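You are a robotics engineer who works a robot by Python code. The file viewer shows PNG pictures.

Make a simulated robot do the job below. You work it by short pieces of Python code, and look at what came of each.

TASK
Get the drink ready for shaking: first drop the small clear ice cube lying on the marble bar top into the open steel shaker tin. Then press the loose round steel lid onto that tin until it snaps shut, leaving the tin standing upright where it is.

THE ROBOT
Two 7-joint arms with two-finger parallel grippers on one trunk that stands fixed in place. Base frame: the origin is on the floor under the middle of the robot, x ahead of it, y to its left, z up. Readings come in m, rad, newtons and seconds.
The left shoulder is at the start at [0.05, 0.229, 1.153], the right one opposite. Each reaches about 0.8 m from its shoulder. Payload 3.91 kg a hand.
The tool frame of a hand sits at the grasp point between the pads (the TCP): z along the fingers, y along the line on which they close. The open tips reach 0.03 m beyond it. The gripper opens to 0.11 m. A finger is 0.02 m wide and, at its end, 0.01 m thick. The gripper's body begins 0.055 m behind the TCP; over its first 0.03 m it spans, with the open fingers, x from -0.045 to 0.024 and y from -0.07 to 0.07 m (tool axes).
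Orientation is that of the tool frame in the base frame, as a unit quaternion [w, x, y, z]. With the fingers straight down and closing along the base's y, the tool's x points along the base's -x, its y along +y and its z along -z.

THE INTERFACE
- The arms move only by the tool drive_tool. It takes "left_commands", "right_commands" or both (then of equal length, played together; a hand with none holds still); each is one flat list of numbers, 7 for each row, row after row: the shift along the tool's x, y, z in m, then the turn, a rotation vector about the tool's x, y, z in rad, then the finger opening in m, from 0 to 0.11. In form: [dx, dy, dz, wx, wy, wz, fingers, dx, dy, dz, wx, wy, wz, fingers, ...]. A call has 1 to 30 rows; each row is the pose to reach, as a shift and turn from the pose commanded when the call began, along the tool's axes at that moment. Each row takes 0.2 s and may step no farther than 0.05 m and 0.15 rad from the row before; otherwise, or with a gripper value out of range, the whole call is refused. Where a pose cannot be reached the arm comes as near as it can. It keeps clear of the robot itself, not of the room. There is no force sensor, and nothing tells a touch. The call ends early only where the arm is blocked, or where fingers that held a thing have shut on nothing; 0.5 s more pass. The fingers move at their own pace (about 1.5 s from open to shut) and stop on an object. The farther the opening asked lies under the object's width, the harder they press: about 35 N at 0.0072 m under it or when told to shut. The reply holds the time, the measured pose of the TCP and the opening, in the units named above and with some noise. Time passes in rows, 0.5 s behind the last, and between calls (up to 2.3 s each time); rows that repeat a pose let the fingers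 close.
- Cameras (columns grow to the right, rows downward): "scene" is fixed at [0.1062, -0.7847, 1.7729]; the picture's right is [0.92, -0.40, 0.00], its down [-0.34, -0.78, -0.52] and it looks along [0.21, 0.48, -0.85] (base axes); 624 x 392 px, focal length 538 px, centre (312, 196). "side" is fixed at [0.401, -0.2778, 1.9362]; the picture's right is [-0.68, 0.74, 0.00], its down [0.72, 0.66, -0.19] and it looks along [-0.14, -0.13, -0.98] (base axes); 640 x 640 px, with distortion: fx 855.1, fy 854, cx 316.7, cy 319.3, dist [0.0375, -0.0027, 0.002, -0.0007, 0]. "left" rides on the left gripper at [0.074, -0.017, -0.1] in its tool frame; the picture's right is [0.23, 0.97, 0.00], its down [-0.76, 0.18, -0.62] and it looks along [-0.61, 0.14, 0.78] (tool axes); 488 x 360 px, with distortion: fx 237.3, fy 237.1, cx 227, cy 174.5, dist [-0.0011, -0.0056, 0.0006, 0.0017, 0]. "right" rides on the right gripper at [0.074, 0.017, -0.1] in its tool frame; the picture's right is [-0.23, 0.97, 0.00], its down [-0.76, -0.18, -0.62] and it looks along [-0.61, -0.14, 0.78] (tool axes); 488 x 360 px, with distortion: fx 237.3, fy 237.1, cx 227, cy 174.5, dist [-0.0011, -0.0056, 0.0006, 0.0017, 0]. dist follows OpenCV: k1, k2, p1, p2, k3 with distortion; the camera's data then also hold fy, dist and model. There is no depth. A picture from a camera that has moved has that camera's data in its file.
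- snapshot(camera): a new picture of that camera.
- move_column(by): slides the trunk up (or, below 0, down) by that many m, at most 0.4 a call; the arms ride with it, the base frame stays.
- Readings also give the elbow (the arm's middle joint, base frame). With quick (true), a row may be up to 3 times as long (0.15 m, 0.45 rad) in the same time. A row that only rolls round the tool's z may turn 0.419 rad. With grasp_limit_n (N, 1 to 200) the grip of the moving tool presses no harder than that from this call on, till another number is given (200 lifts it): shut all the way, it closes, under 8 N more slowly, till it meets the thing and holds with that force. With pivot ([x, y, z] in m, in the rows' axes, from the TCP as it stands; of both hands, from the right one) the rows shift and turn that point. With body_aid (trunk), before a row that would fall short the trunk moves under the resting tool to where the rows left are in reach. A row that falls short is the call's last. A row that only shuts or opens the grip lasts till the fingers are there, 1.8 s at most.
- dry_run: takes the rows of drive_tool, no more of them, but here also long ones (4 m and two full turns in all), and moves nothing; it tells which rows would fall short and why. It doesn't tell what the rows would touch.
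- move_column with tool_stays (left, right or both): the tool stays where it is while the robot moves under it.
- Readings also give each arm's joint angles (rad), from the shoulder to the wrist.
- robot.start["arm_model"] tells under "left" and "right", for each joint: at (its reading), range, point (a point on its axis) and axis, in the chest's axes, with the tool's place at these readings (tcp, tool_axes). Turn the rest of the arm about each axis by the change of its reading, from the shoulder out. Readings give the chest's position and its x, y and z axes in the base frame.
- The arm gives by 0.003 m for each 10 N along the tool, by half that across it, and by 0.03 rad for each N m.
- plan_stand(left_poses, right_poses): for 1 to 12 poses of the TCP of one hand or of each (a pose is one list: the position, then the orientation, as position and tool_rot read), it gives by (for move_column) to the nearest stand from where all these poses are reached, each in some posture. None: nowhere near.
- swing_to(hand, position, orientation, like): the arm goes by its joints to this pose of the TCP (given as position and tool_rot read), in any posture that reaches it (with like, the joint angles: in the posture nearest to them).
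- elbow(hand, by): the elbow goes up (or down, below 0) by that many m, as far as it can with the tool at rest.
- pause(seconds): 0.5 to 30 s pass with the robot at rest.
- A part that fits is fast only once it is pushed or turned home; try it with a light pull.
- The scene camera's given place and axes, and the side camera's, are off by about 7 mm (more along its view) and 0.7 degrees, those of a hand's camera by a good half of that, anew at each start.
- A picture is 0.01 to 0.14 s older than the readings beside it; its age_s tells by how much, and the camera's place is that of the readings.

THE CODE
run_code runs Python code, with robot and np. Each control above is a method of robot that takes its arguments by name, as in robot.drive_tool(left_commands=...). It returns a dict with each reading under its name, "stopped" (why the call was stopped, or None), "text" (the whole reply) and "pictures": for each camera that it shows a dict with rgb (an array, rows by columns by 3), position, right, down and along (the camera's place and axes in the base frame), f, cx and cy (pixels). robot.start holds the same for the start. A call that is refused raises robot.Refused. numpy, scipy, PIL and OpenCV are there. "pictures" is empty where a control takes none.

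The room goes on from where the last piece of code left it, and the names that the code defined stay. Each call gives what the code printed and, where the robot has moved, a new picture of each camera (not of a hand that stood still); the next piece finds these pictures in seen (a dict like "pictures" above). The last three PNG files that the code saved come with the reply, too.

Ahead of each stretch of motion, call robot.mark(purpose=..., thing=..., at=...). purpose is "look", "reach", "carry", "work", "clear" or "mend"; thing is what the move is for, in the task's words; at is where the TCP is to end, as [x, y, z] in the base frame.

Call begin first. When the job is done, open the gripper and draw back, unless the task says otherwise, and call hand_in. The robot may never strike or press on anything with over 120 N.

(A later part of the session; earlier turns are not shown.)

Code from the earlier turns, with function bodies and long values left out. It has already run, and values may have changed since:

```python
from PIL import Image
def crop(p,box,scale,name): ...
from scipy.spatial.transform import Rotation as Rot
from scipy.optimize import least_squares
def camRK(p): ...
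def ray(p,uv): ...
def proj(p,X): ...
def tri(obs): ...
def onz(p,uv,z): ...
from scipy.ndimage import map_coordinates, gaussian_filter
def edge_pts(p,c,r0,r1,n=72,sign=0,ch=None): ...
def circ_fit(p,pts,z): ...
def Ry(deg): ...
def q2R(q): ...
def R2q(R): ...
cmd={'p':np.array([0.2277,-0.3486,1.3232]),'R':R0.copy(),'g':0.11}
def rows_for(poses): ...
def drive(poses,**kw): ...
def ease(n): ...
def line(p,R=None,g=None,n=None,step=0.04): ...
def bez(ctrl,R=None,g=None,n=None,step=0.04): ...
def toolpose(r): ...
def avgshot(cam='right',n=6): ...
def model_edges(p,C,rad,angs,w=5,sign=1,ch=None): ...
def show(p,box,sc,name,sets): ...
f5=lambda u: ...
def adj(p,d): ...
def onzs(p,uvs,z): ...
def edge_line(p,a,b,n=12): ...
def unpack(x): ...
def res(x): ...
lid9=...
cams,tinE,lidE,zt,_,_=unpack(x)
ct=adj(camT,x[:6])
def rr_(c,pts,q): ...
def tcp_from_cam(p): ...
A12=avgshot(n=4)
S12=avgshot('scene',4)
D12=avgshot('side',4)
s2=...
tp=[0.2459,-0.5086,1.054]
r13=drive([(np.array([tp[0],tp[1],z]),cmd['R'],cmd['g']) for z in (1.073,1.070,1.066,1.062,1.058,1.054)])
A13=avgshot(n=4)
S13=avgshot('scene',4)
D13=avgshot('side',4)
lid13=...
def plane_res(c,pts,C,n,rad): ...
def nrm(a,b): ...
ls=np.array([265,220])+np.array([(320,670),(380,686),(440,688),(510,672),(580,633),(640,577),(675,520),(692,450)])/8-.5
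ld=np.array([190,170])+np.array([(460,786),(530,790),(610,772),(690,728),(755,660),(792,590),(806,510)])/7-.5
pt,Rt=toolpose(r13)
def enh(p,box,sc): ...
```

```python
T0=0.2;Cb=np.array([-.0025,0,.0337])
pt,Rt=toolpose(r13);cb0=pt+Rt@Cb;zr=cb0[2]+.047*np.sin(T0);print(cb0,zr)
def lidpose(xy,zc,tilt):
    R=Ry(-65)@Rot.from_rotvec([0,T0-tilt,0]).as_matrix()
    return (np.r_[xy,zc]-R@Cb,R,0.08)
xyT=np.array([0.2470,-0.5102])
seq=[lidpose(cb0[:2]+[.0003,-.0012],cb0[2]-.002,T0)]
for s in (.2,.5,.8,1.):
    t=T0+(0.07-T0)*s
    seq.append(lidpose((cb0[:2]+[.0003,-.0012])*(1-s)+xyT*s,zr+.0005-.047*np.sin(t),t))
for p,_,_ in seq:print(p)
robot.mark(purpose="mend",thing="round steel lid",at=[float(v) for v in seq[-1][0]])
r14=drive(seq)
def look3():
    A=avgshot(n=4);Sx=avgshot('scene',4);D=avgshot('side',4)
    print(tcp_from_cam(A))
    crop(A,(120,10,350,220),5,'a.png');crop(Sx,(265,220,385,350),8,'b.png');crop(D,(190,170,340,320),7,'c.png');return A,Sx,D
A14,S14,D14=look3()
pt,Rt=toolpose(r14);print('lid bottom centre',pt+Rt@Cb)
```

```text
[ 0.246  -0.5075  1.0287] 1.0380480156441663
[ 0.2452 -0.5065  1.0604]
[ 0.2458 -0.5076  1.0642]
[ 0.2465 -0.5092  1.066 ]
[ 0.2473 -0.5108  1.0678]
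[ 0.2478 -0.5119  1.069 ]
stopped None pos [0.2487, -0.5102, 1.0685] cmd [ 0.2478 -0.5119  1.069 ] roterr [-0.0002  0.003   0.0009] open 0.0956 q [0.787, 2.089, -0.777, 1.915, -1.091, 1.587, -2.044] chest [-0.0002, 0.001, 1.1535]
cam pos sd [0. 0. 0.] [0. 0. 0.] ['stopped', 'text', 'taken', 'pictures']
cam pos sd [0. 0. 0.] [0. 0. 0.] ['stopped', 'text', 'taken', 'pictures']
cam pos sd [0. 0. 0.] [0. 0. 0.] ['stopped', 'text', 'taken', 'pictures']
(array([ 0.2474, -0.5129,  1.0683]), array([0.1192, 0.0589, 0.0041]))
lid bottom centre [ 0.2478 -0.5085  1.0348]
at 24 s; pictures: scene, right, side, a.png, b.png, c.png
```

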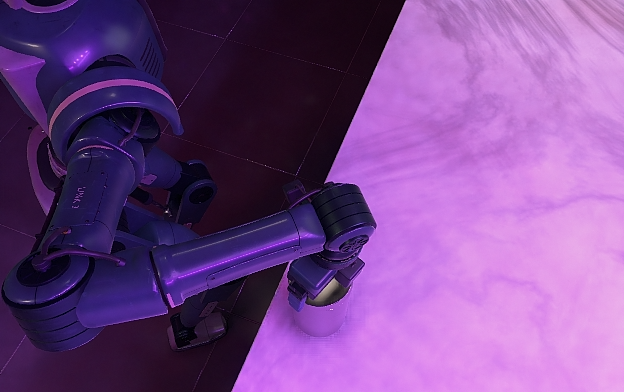

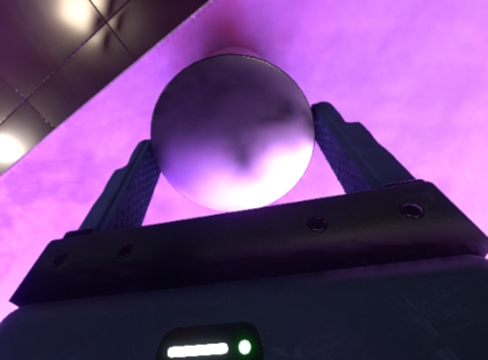

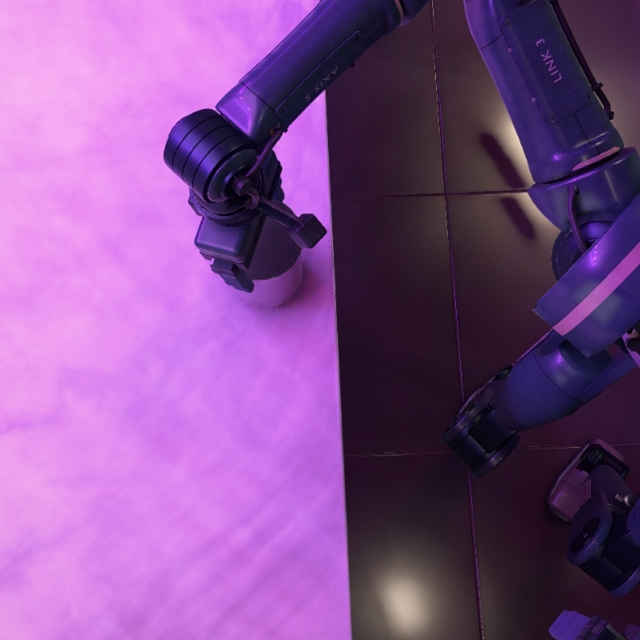

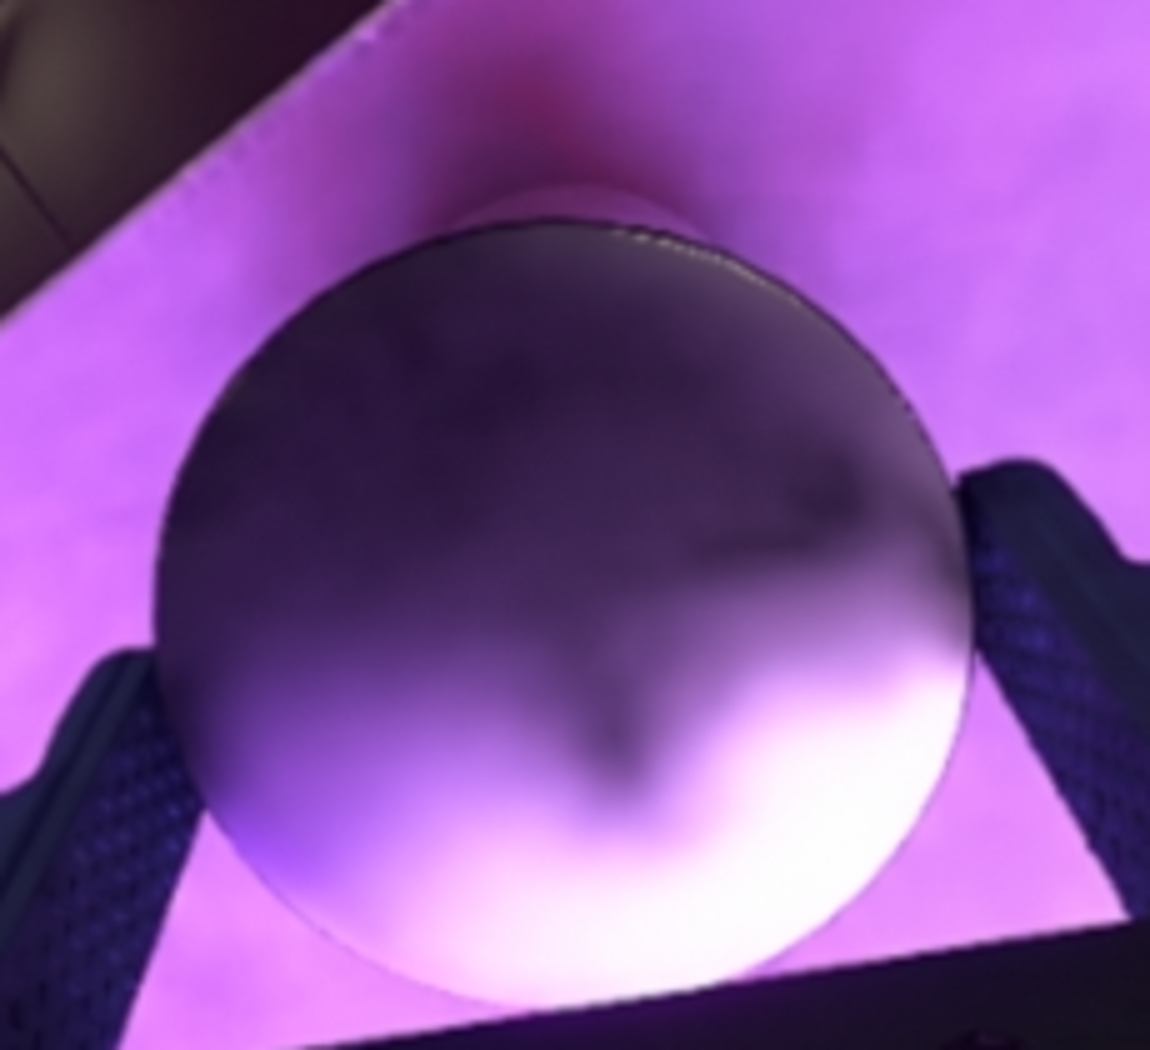

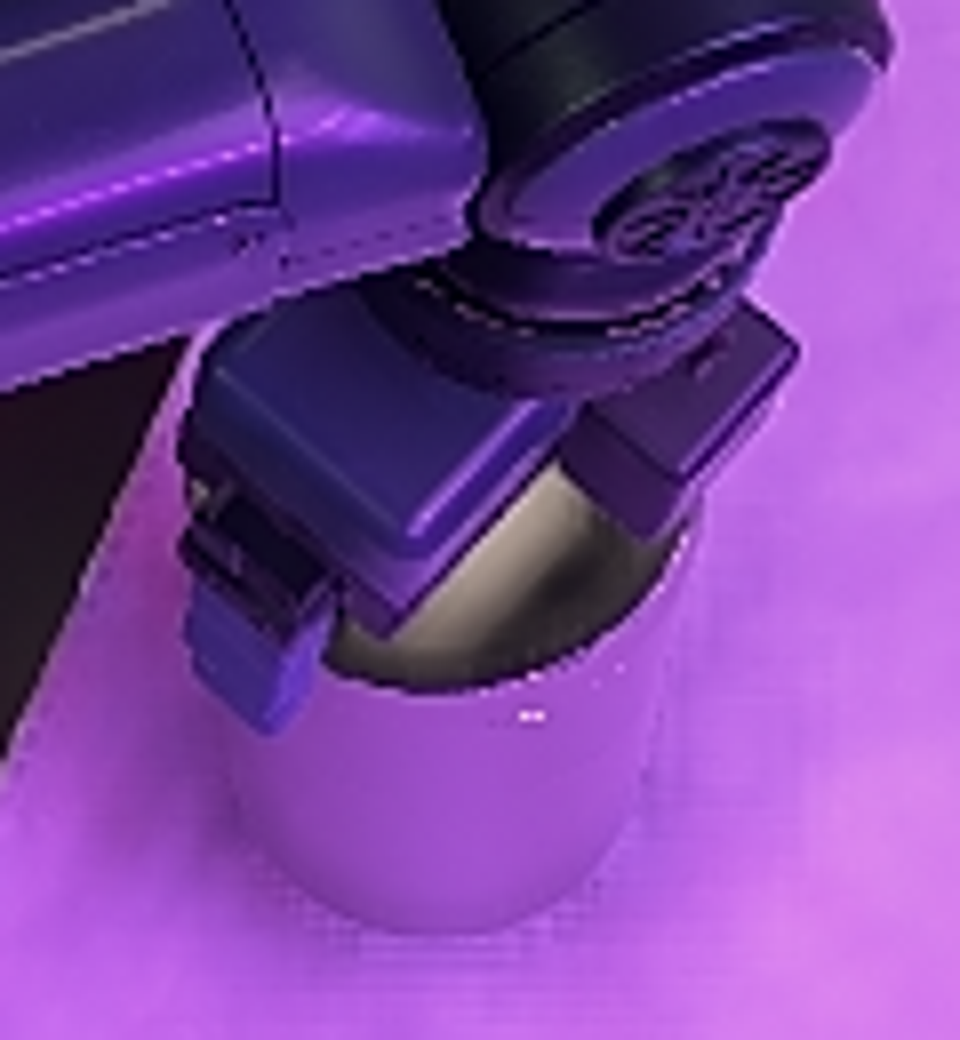

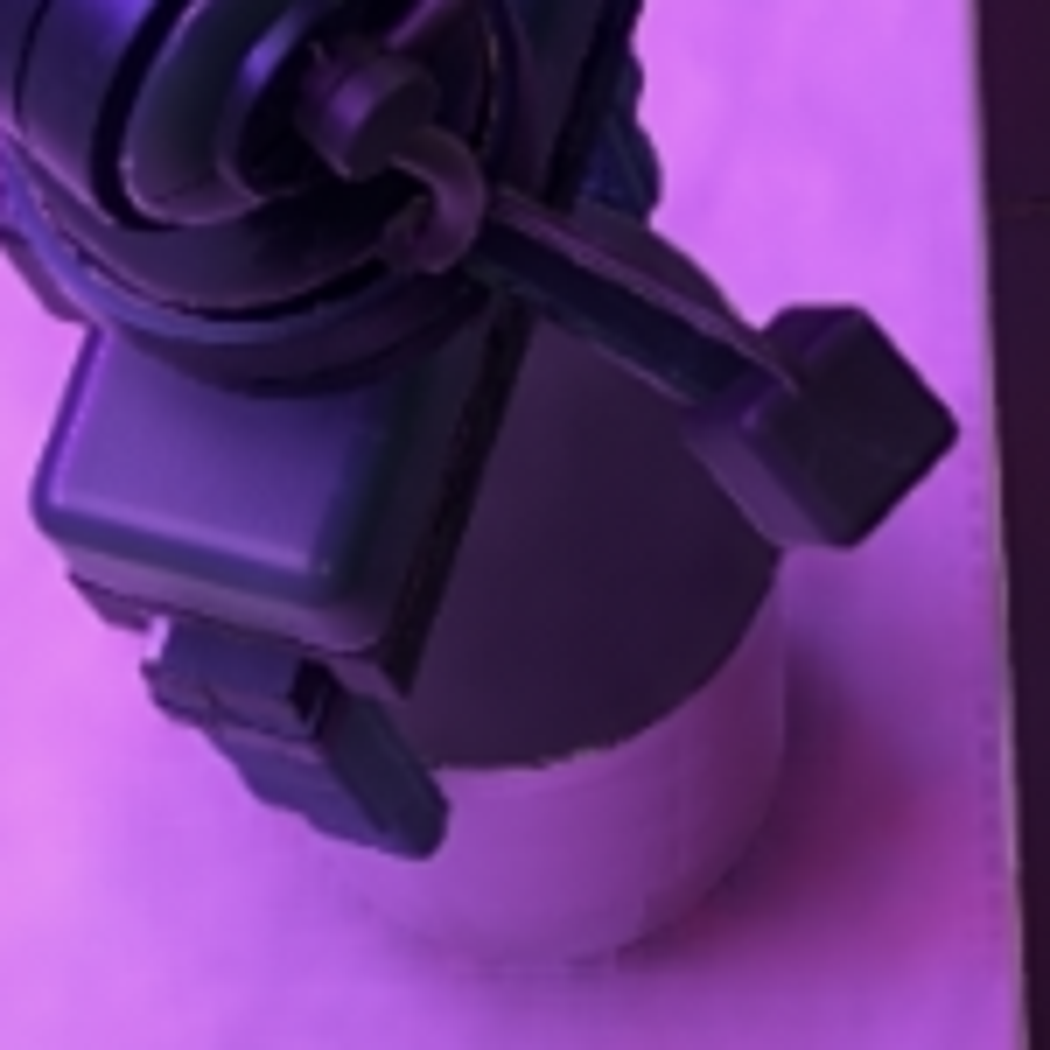

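```python
xy2=xyT+np.array([0.0001,-0.0007])
seq=[lidpose(xy2,z,t) for z,t in [(1.035,.06),(1.0342,.035),(1.0325,.01),(1.0305,0),(1.029,0)]]
robot.mark(purpose="work",thing="round steel lid",at=[float(v) for v in seq[-1][0]])
r15=drive(seq)
A15,S15,D15=look3()
pt,Rt=toolpose(r15);print('lid bottom centre',pt+Rt@Cb)
```

```text
stopped None pos [0.2475, -0.5143, 1.0625] cmd [ 0.2489 -0.5147  1.0625] roterr [-0.0002  0.0018  0.0021] open 0.0956 q [0.775, 2.058, -0.789, 1.861, -1.056, 1.616, -2.075] chest [-0.0002, 0.0009, 1.1535]
cam pos sd [0. 0. 0.] [0. 0. 0.] ['stopped', 'text', 'taken', 'pictures']
cam pos sd [0. 0. 0.] [0. 0. 0.] ['stopped', 'text', 'taken', 'pictures']
cam pos sd [0. 0. 0.] [0. 0. 0.] ['stopped', 'text', 'taken', 'pictures']
(array([ 0.2485, -0.5147,  1.0638]), array([0.1824, 0.0847, 0.0023]))
lid bottom centre [ 0.2456 -0.5105  1.029 ]
at 26 s; pictures: scene, right, side, a.png, b.png, c.png
```

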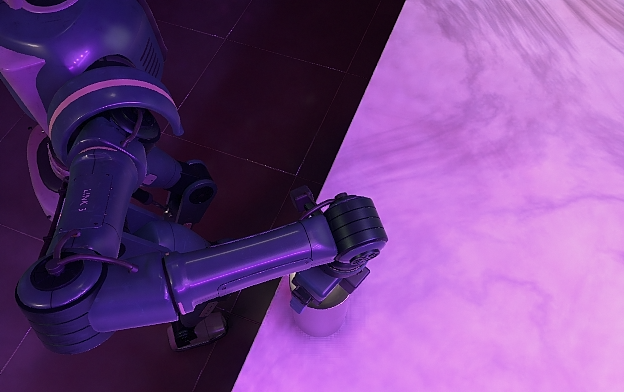

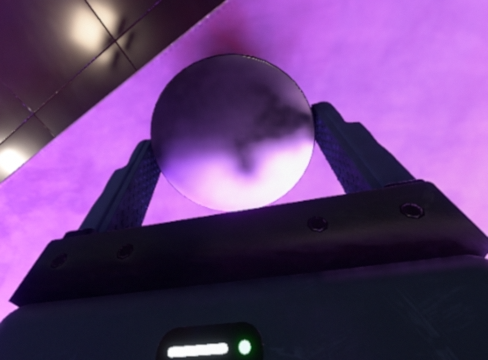

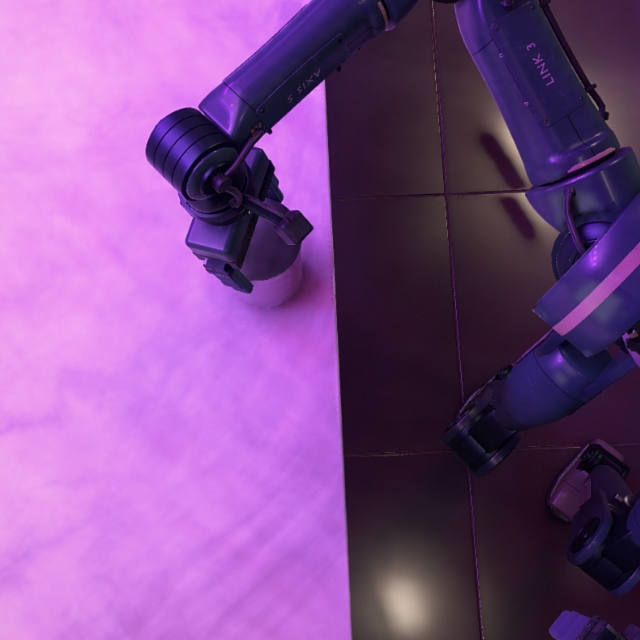

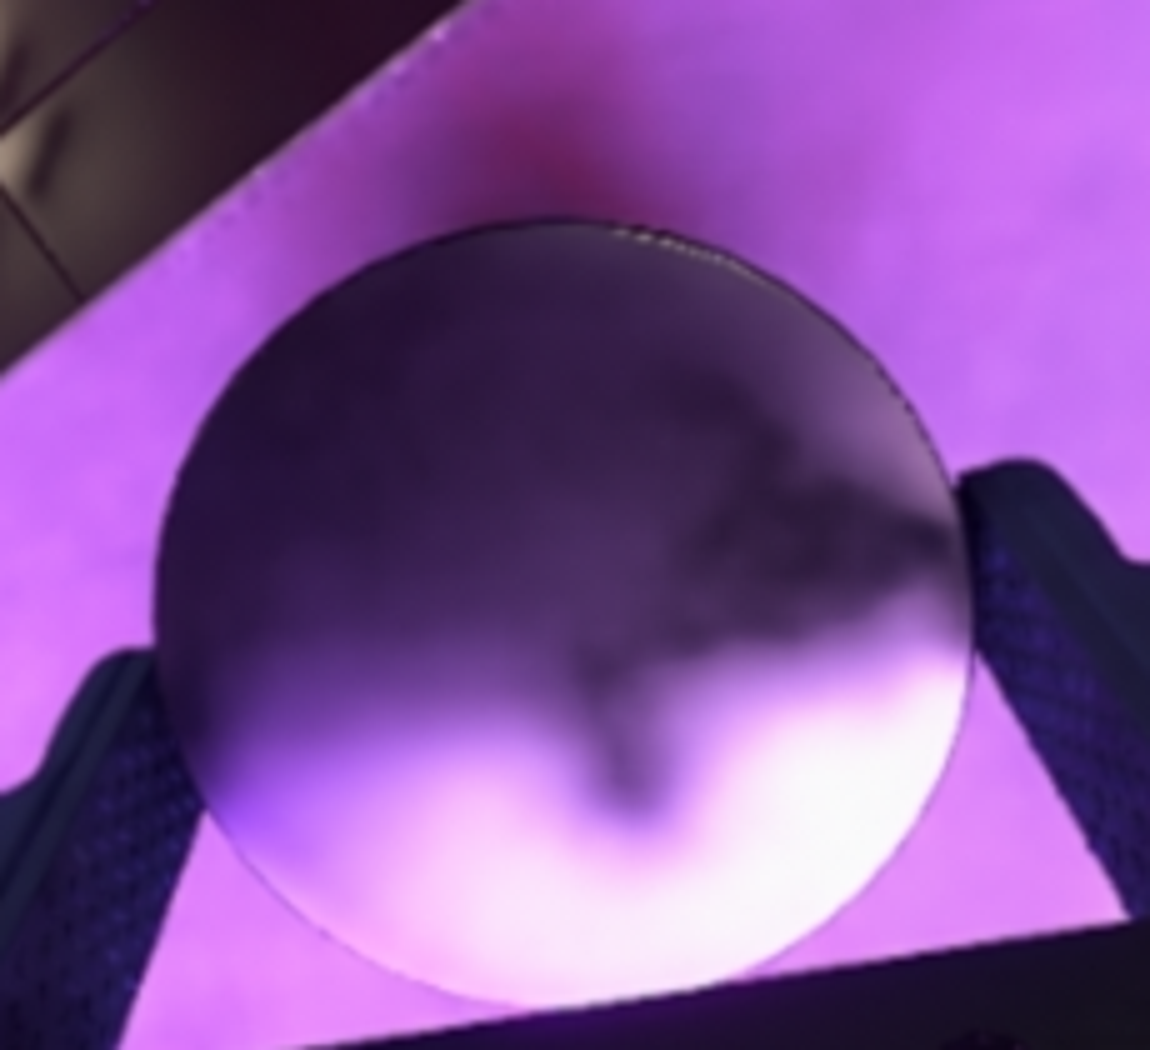

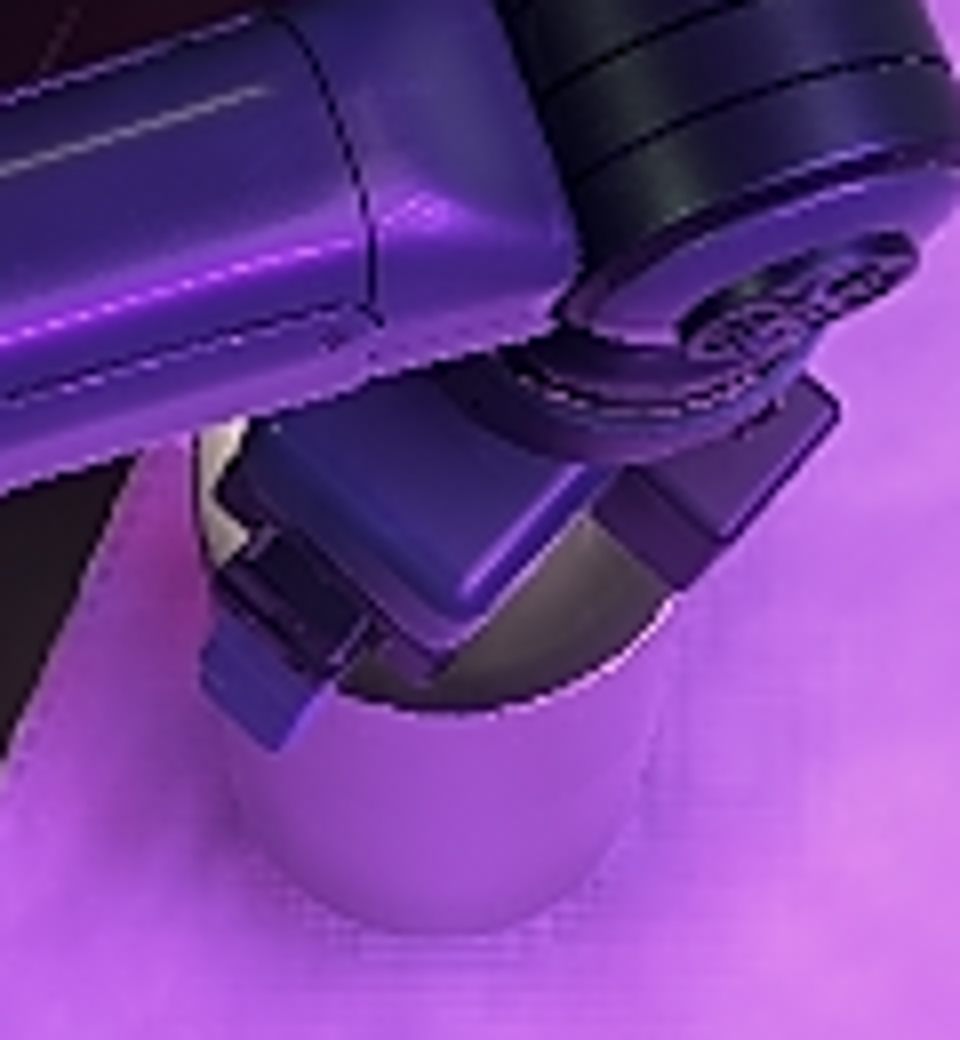

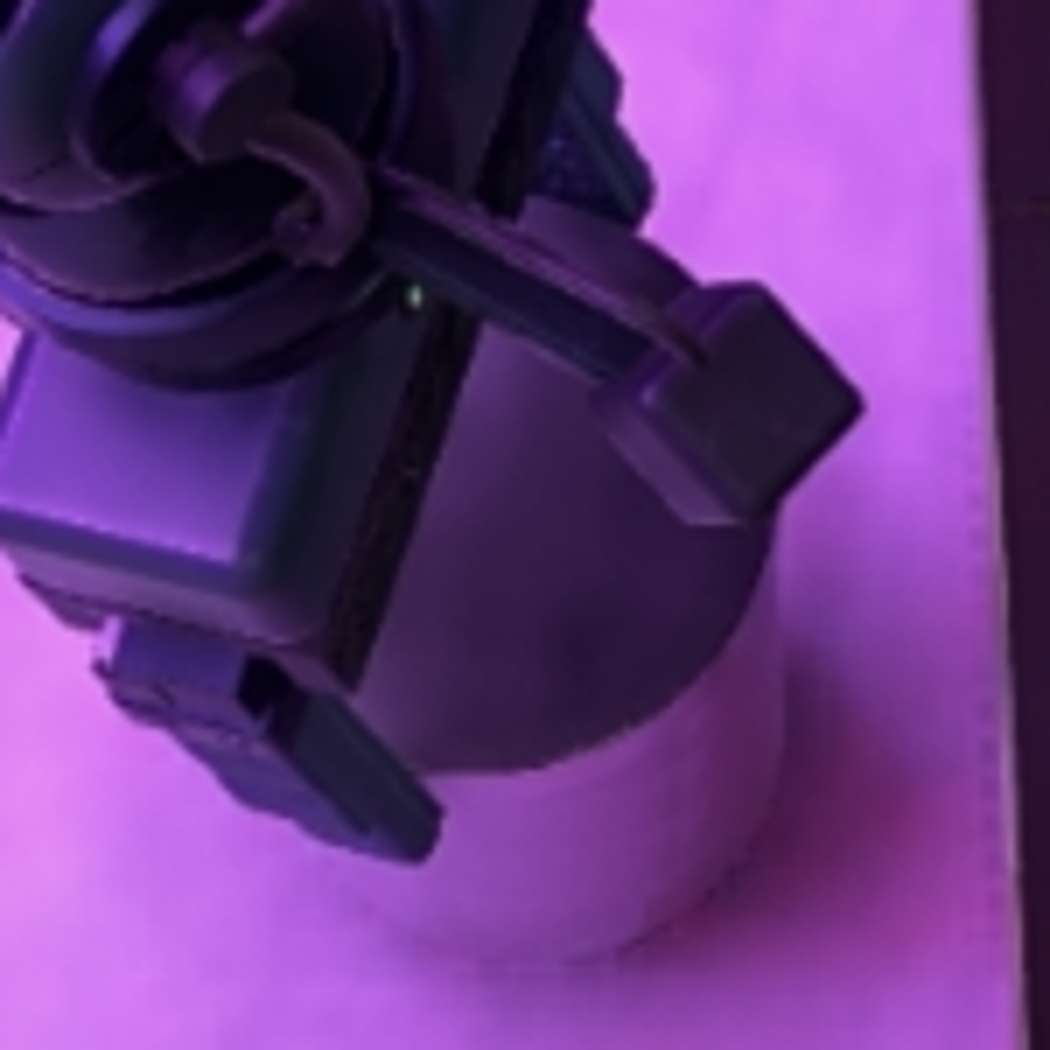

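```python
xy3=np.array([0.2471,-0.5106])
robot.mark(purpose="work",thing="round steel lid",at=[float(v) for v in lidpose(xy3,1.013,0)[0]])
r16=drive([lidpose(xy3,z,0) for z in (1.027,1.023,1.019,1.015,1.013)])
A16,S16,D16=look3()
pt,Rt=toolpose(r16);print('lid bottom centre',pt+Rt@Cb)
```

```text
stopped None pos [0.2489, -0.5138, 1.0528] cmd [ 0.2489 -0.5144  1.0465] roterr [-0.0017  0.0028  0.004 ] open 0.0955 q [0.775, 2.054, -0.82, 1.869, -1.068, 1.587, -2.08] chest [-0.0005, 0.0005, 1.1543]
cam pos sd [0. 0. 0.] [0. 0. 0.] ['stopped', 'text', 'taken', 'pictures']
cam pos sd [0. 0. 0.] [0. 0. 0.] ['stopped', 'text', 'taken', 'pictures']
cam pos sd [0. 0. 0.] [0. 0. 0.] ['stopped', 'text', 'taken', 'pictures']
(array([ 0.2486, -0.5142,  1.0534]), array([0.178 , 0.087 , 0.0045]))
lid bottom centre [ 0.247  -0.51    1.0193]
at 27 s; pictures: scene, right, side, a.png, b.png, c.png
```

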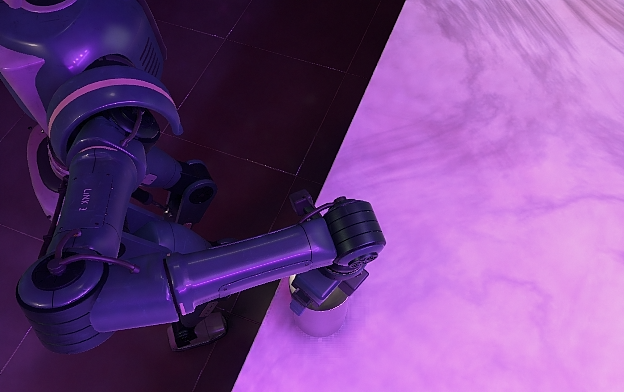

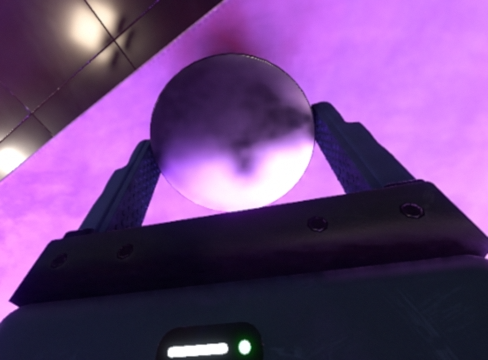

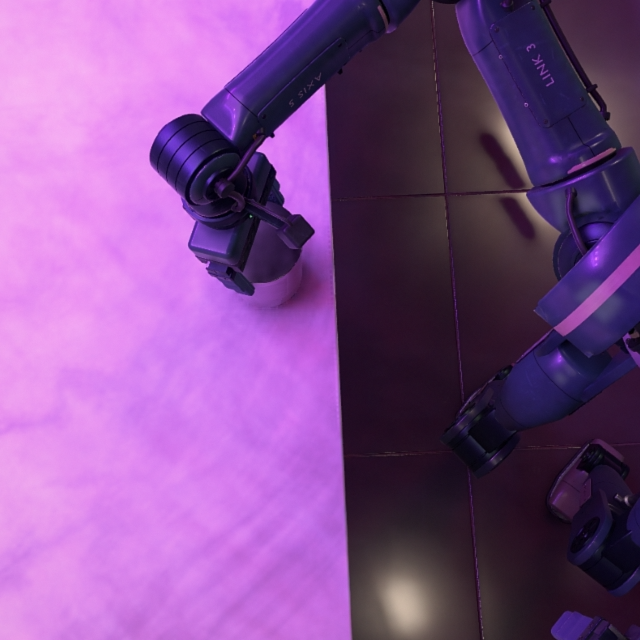

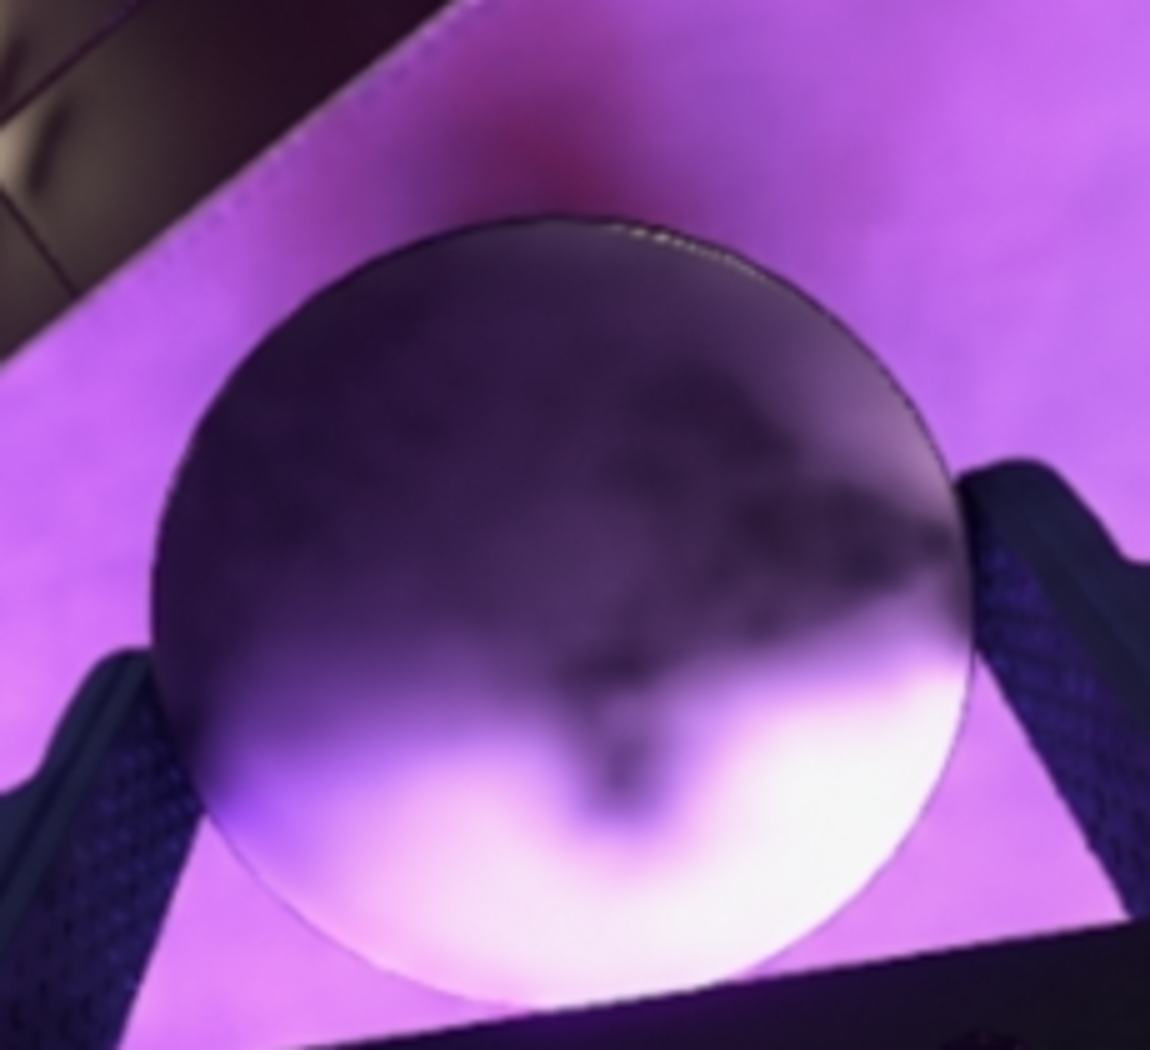

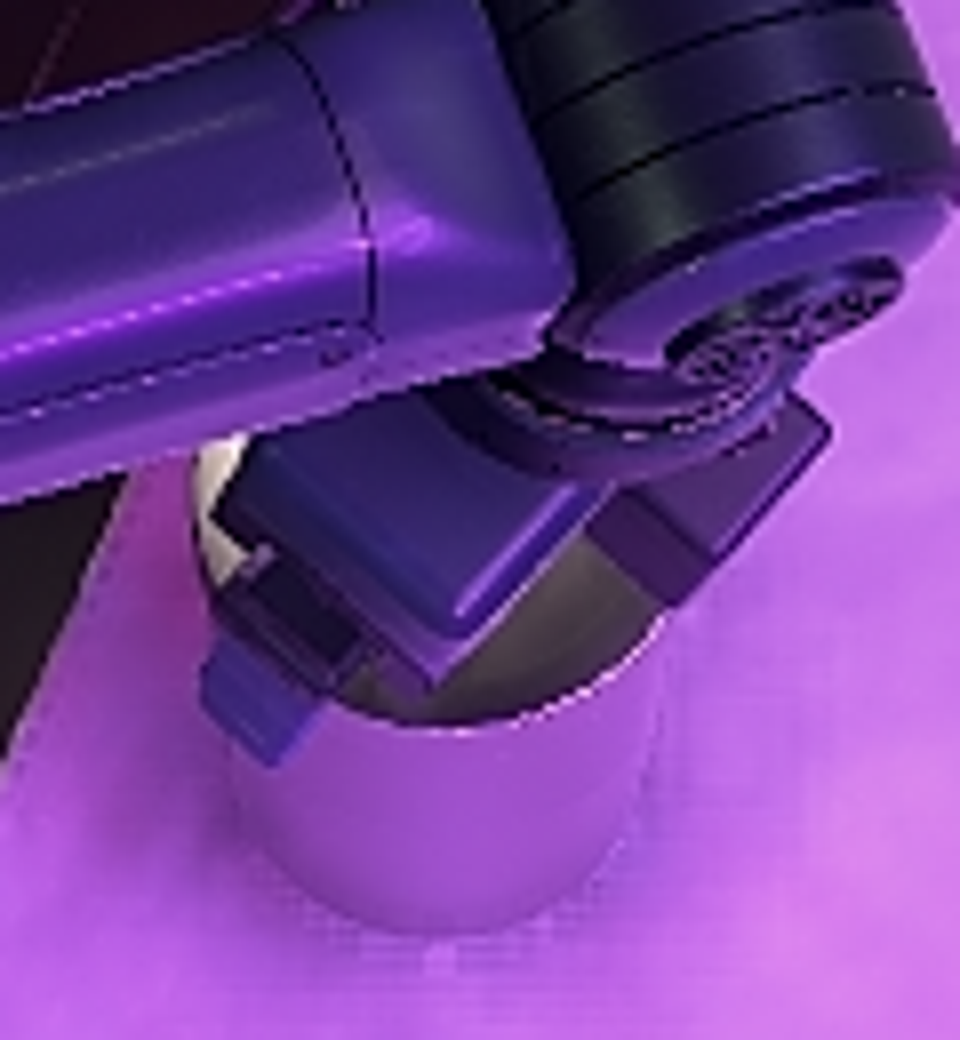

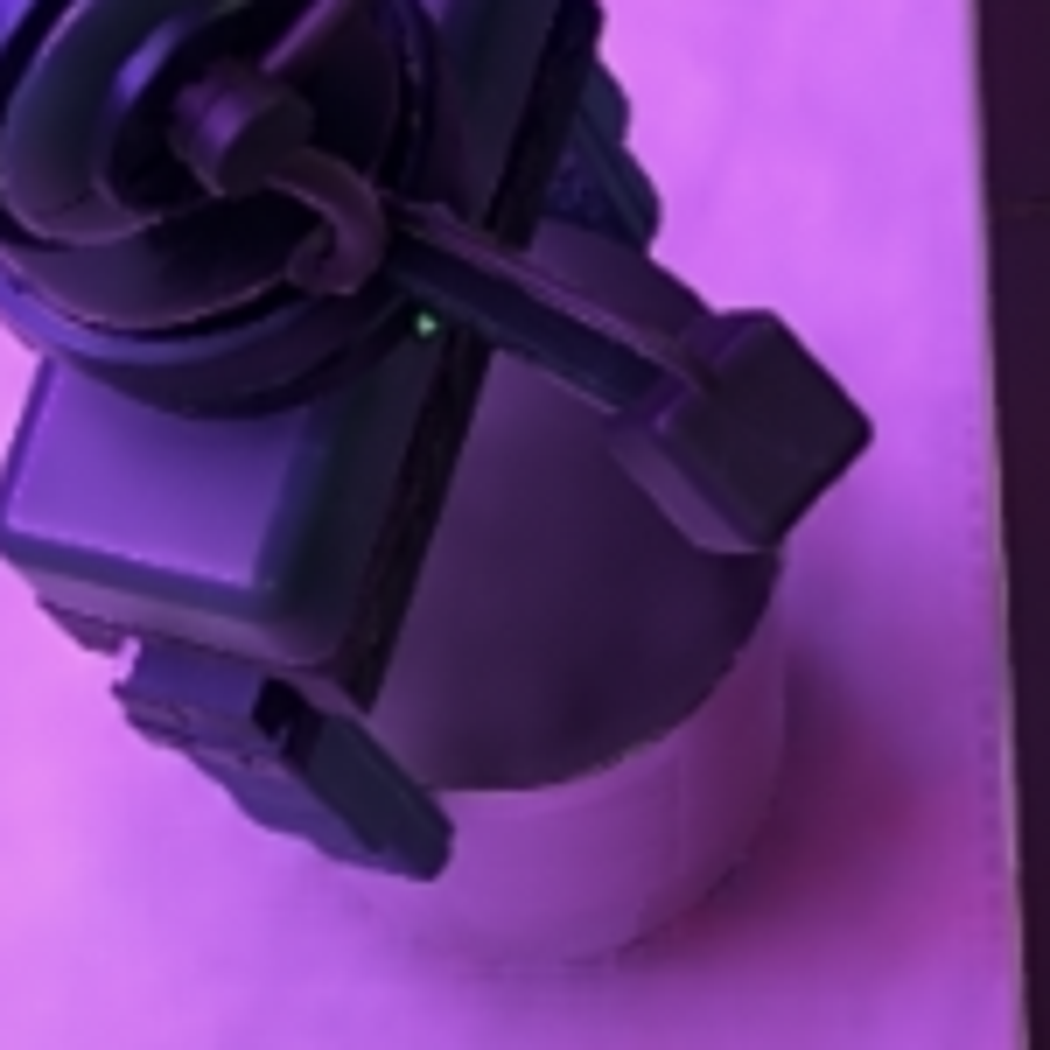

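```python
robot.mark(purpose="work",thing="round steel lid",at=[float(v) for v in lidpose(xy3,1.0045,0)[0]])
r17=drive([lidpose(xy3,z,0) for z in (1.010,1.007,1.0045)])
A17,S17,D17=look3()
pt,Rt=toolpose(r17);print('lid bottom centre',pt+Rt@Cb)
```

```text
stopped None pos [0.2492, -0.5146, 1.0467] cmd [ 0.2489 -0.5144  1.038 ] roterr [-0.0035 -0.0086  0.0113] open 0.0959 q [0.78, 2.054, -0.843, 1.874, -1.075, 1.564, -2.094] chest [-0.0007, 0.0009, 1.1542]
cam pos sd [0. 0. 0.] [0. 0. 0.] ['stopped', 'text', 'taken', 'pictures']
cam pos sd [0. 0. 0.] [0. 0. 0.] ['stopped', 'text', 'taken', 'pictures']
cam pos sd [0. 0. 0.] [0. 0. 0.] ['stopped', 'text', 'taken', 'pictures']
(array([ 0.2487, -0.5149,  1.0472]), array([0.1785, 0.0775, 0.0123]))
lid bottom centre [ 0.2477 -0.5109  1.0131]
at 28 s; pictures: scene, right, side, a.png, b.png, c.png
```

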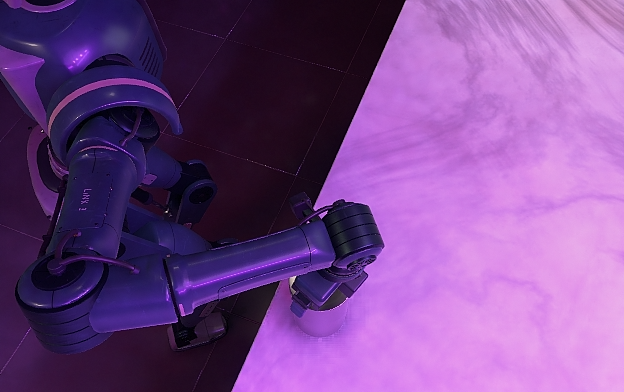

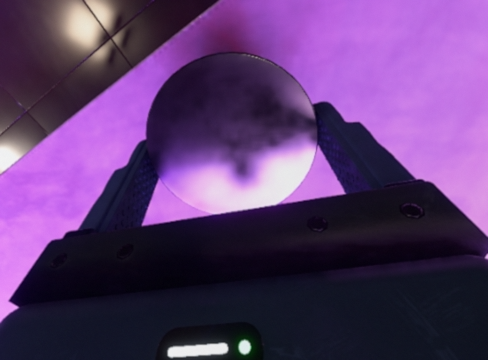

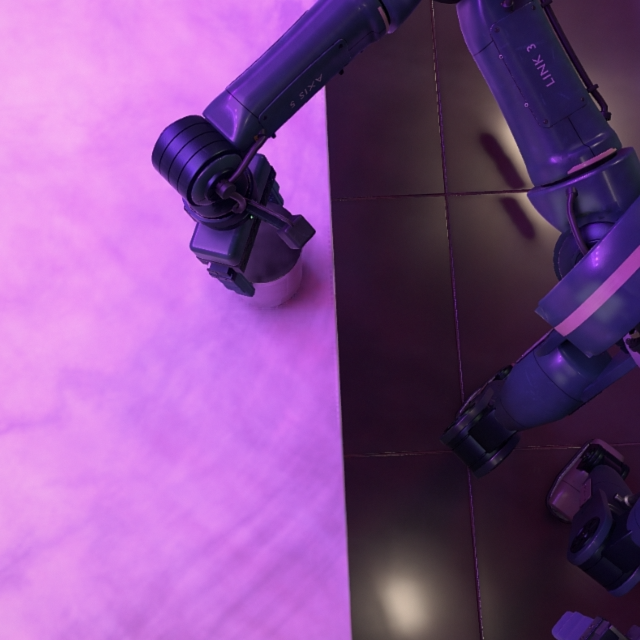

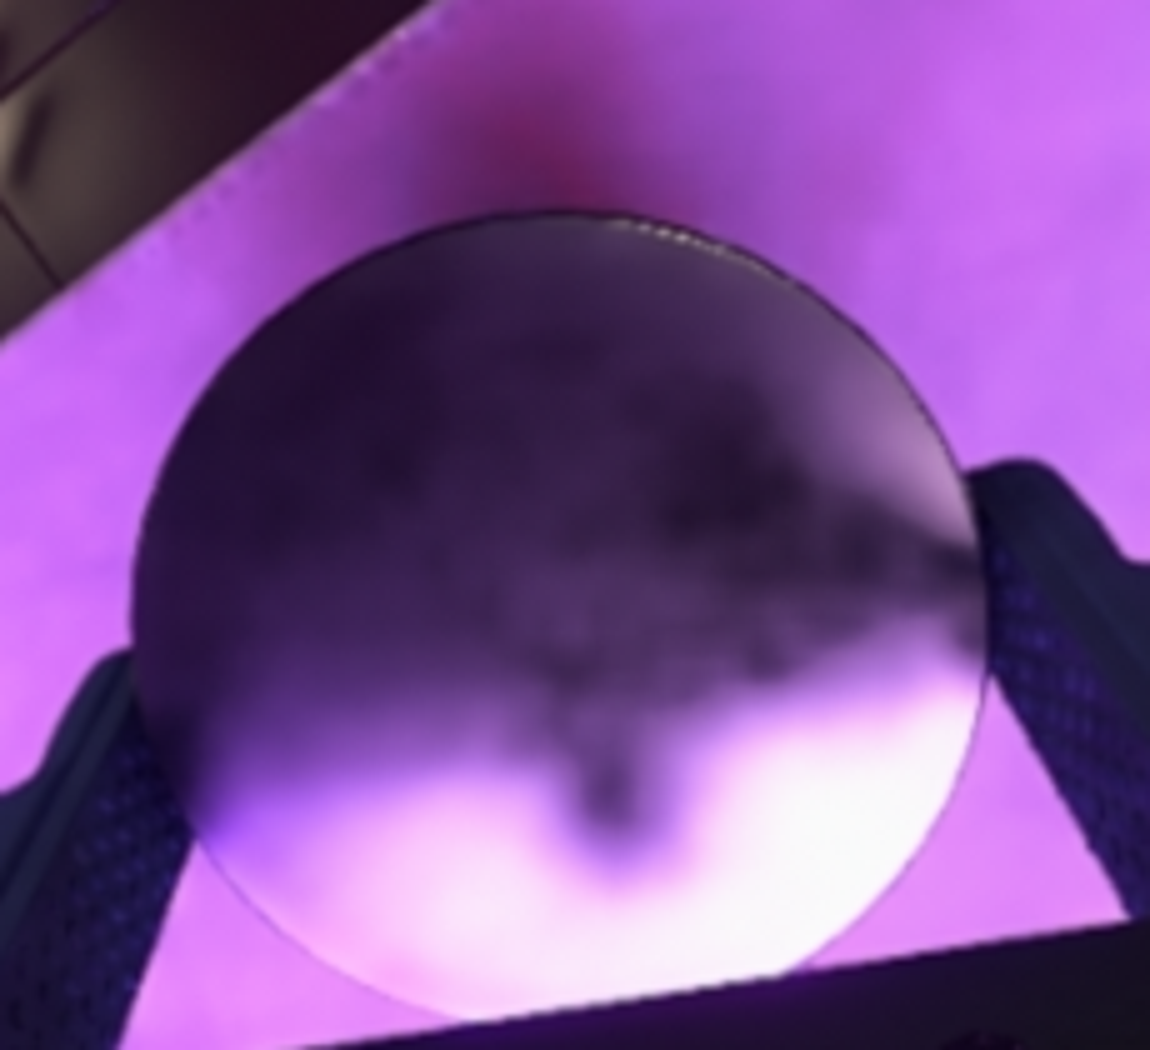

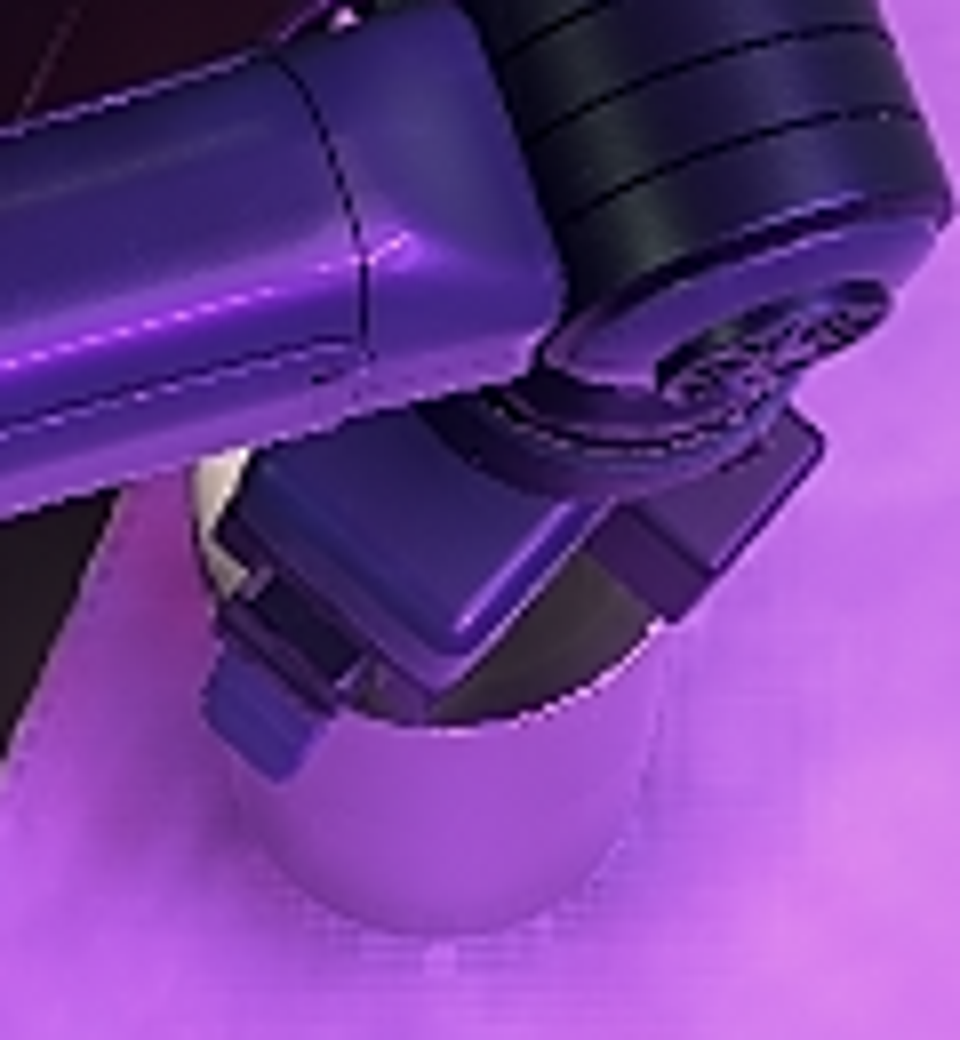

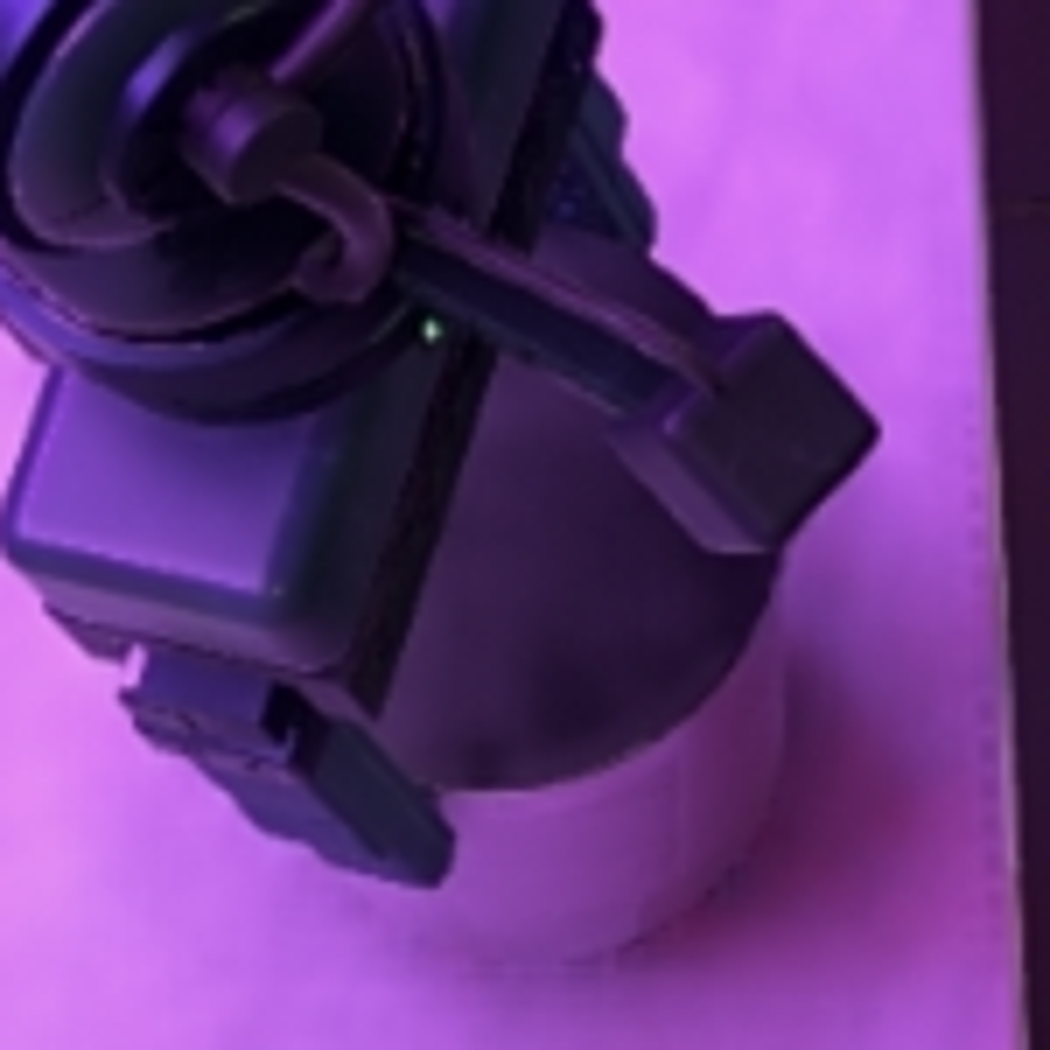

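```python
up=[0.2490,-0.5145,1.0555]
robot.mark(purpose="work",thing="round steel lid",at=up)
r18=drive(line(up,n=4))
A18,S18,D18=look3()
Image.fromarray(np.vstack([enh(p,(280,265,365,345),7) for p in (S17,S18)])).save('d.png')
Image.fromarray(np.vstack([enh(p,(220,240,320,320),7) for p in (D17,D18)])).save('e.png')
crop(S18,(265,220,385,350),8,'f.png')
for nm,p in (('17',S17),('18',S18)): print(nm,np.round(p['rgb'][328:342,314:325].mean((1,2))))
for nm,p in (('17',D17),('18',D18)): print(nm,np.round(p['rgb'][299:313,262:274].mean((1,2))))
```

```text
stopped None pos [0.2483, -0.5134, 1.0542] cmd [ 0.249  -0.5145  1.0555] roterr [-0.0029  0.0012  0.0022] open 0.095 q [0.775, 2.058, -0.813, 1.869, -1.066, 1.592, -2.077] chest [0.0013, -0.0, 1.153]
cam pos sd [0. 0. 0.] [0. 0. 0.] ['stopped', 'text', 'taken', 'pictures']
cam pos sd [0. 0. 0.] [0. 0. 0.] ['stopped', 'text', 'taken', 'pictures']
cam pos sd [0. 0. 0.] [0. 0. 0.] ['stopped', 'text', 'taken', 'pictures']
(array([ 0.2491, -0.5142,  1.0546]), array([0.1807, 0.0842, 0.0028]))
17 [146. 146. 145. 144. 142. 138. 136. 134. 128. 152. 157. 168. 160. 167.]
18 [146. 146. 146. 144. 143. 140. 140. 137. 142. 164. 152. 164. 158. 164.]
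17 [121. 119. 117. 116. 115. 113. 113. 111. 109. 115. 113. 118. 121. 126.]
18 [118. 118. 117. 117. 117. 115. 103. 104. 108. 112. 118. 124. 126. 130.]
at 29 s; pictures: scene, right, side, d.png, e.png, f.png
```

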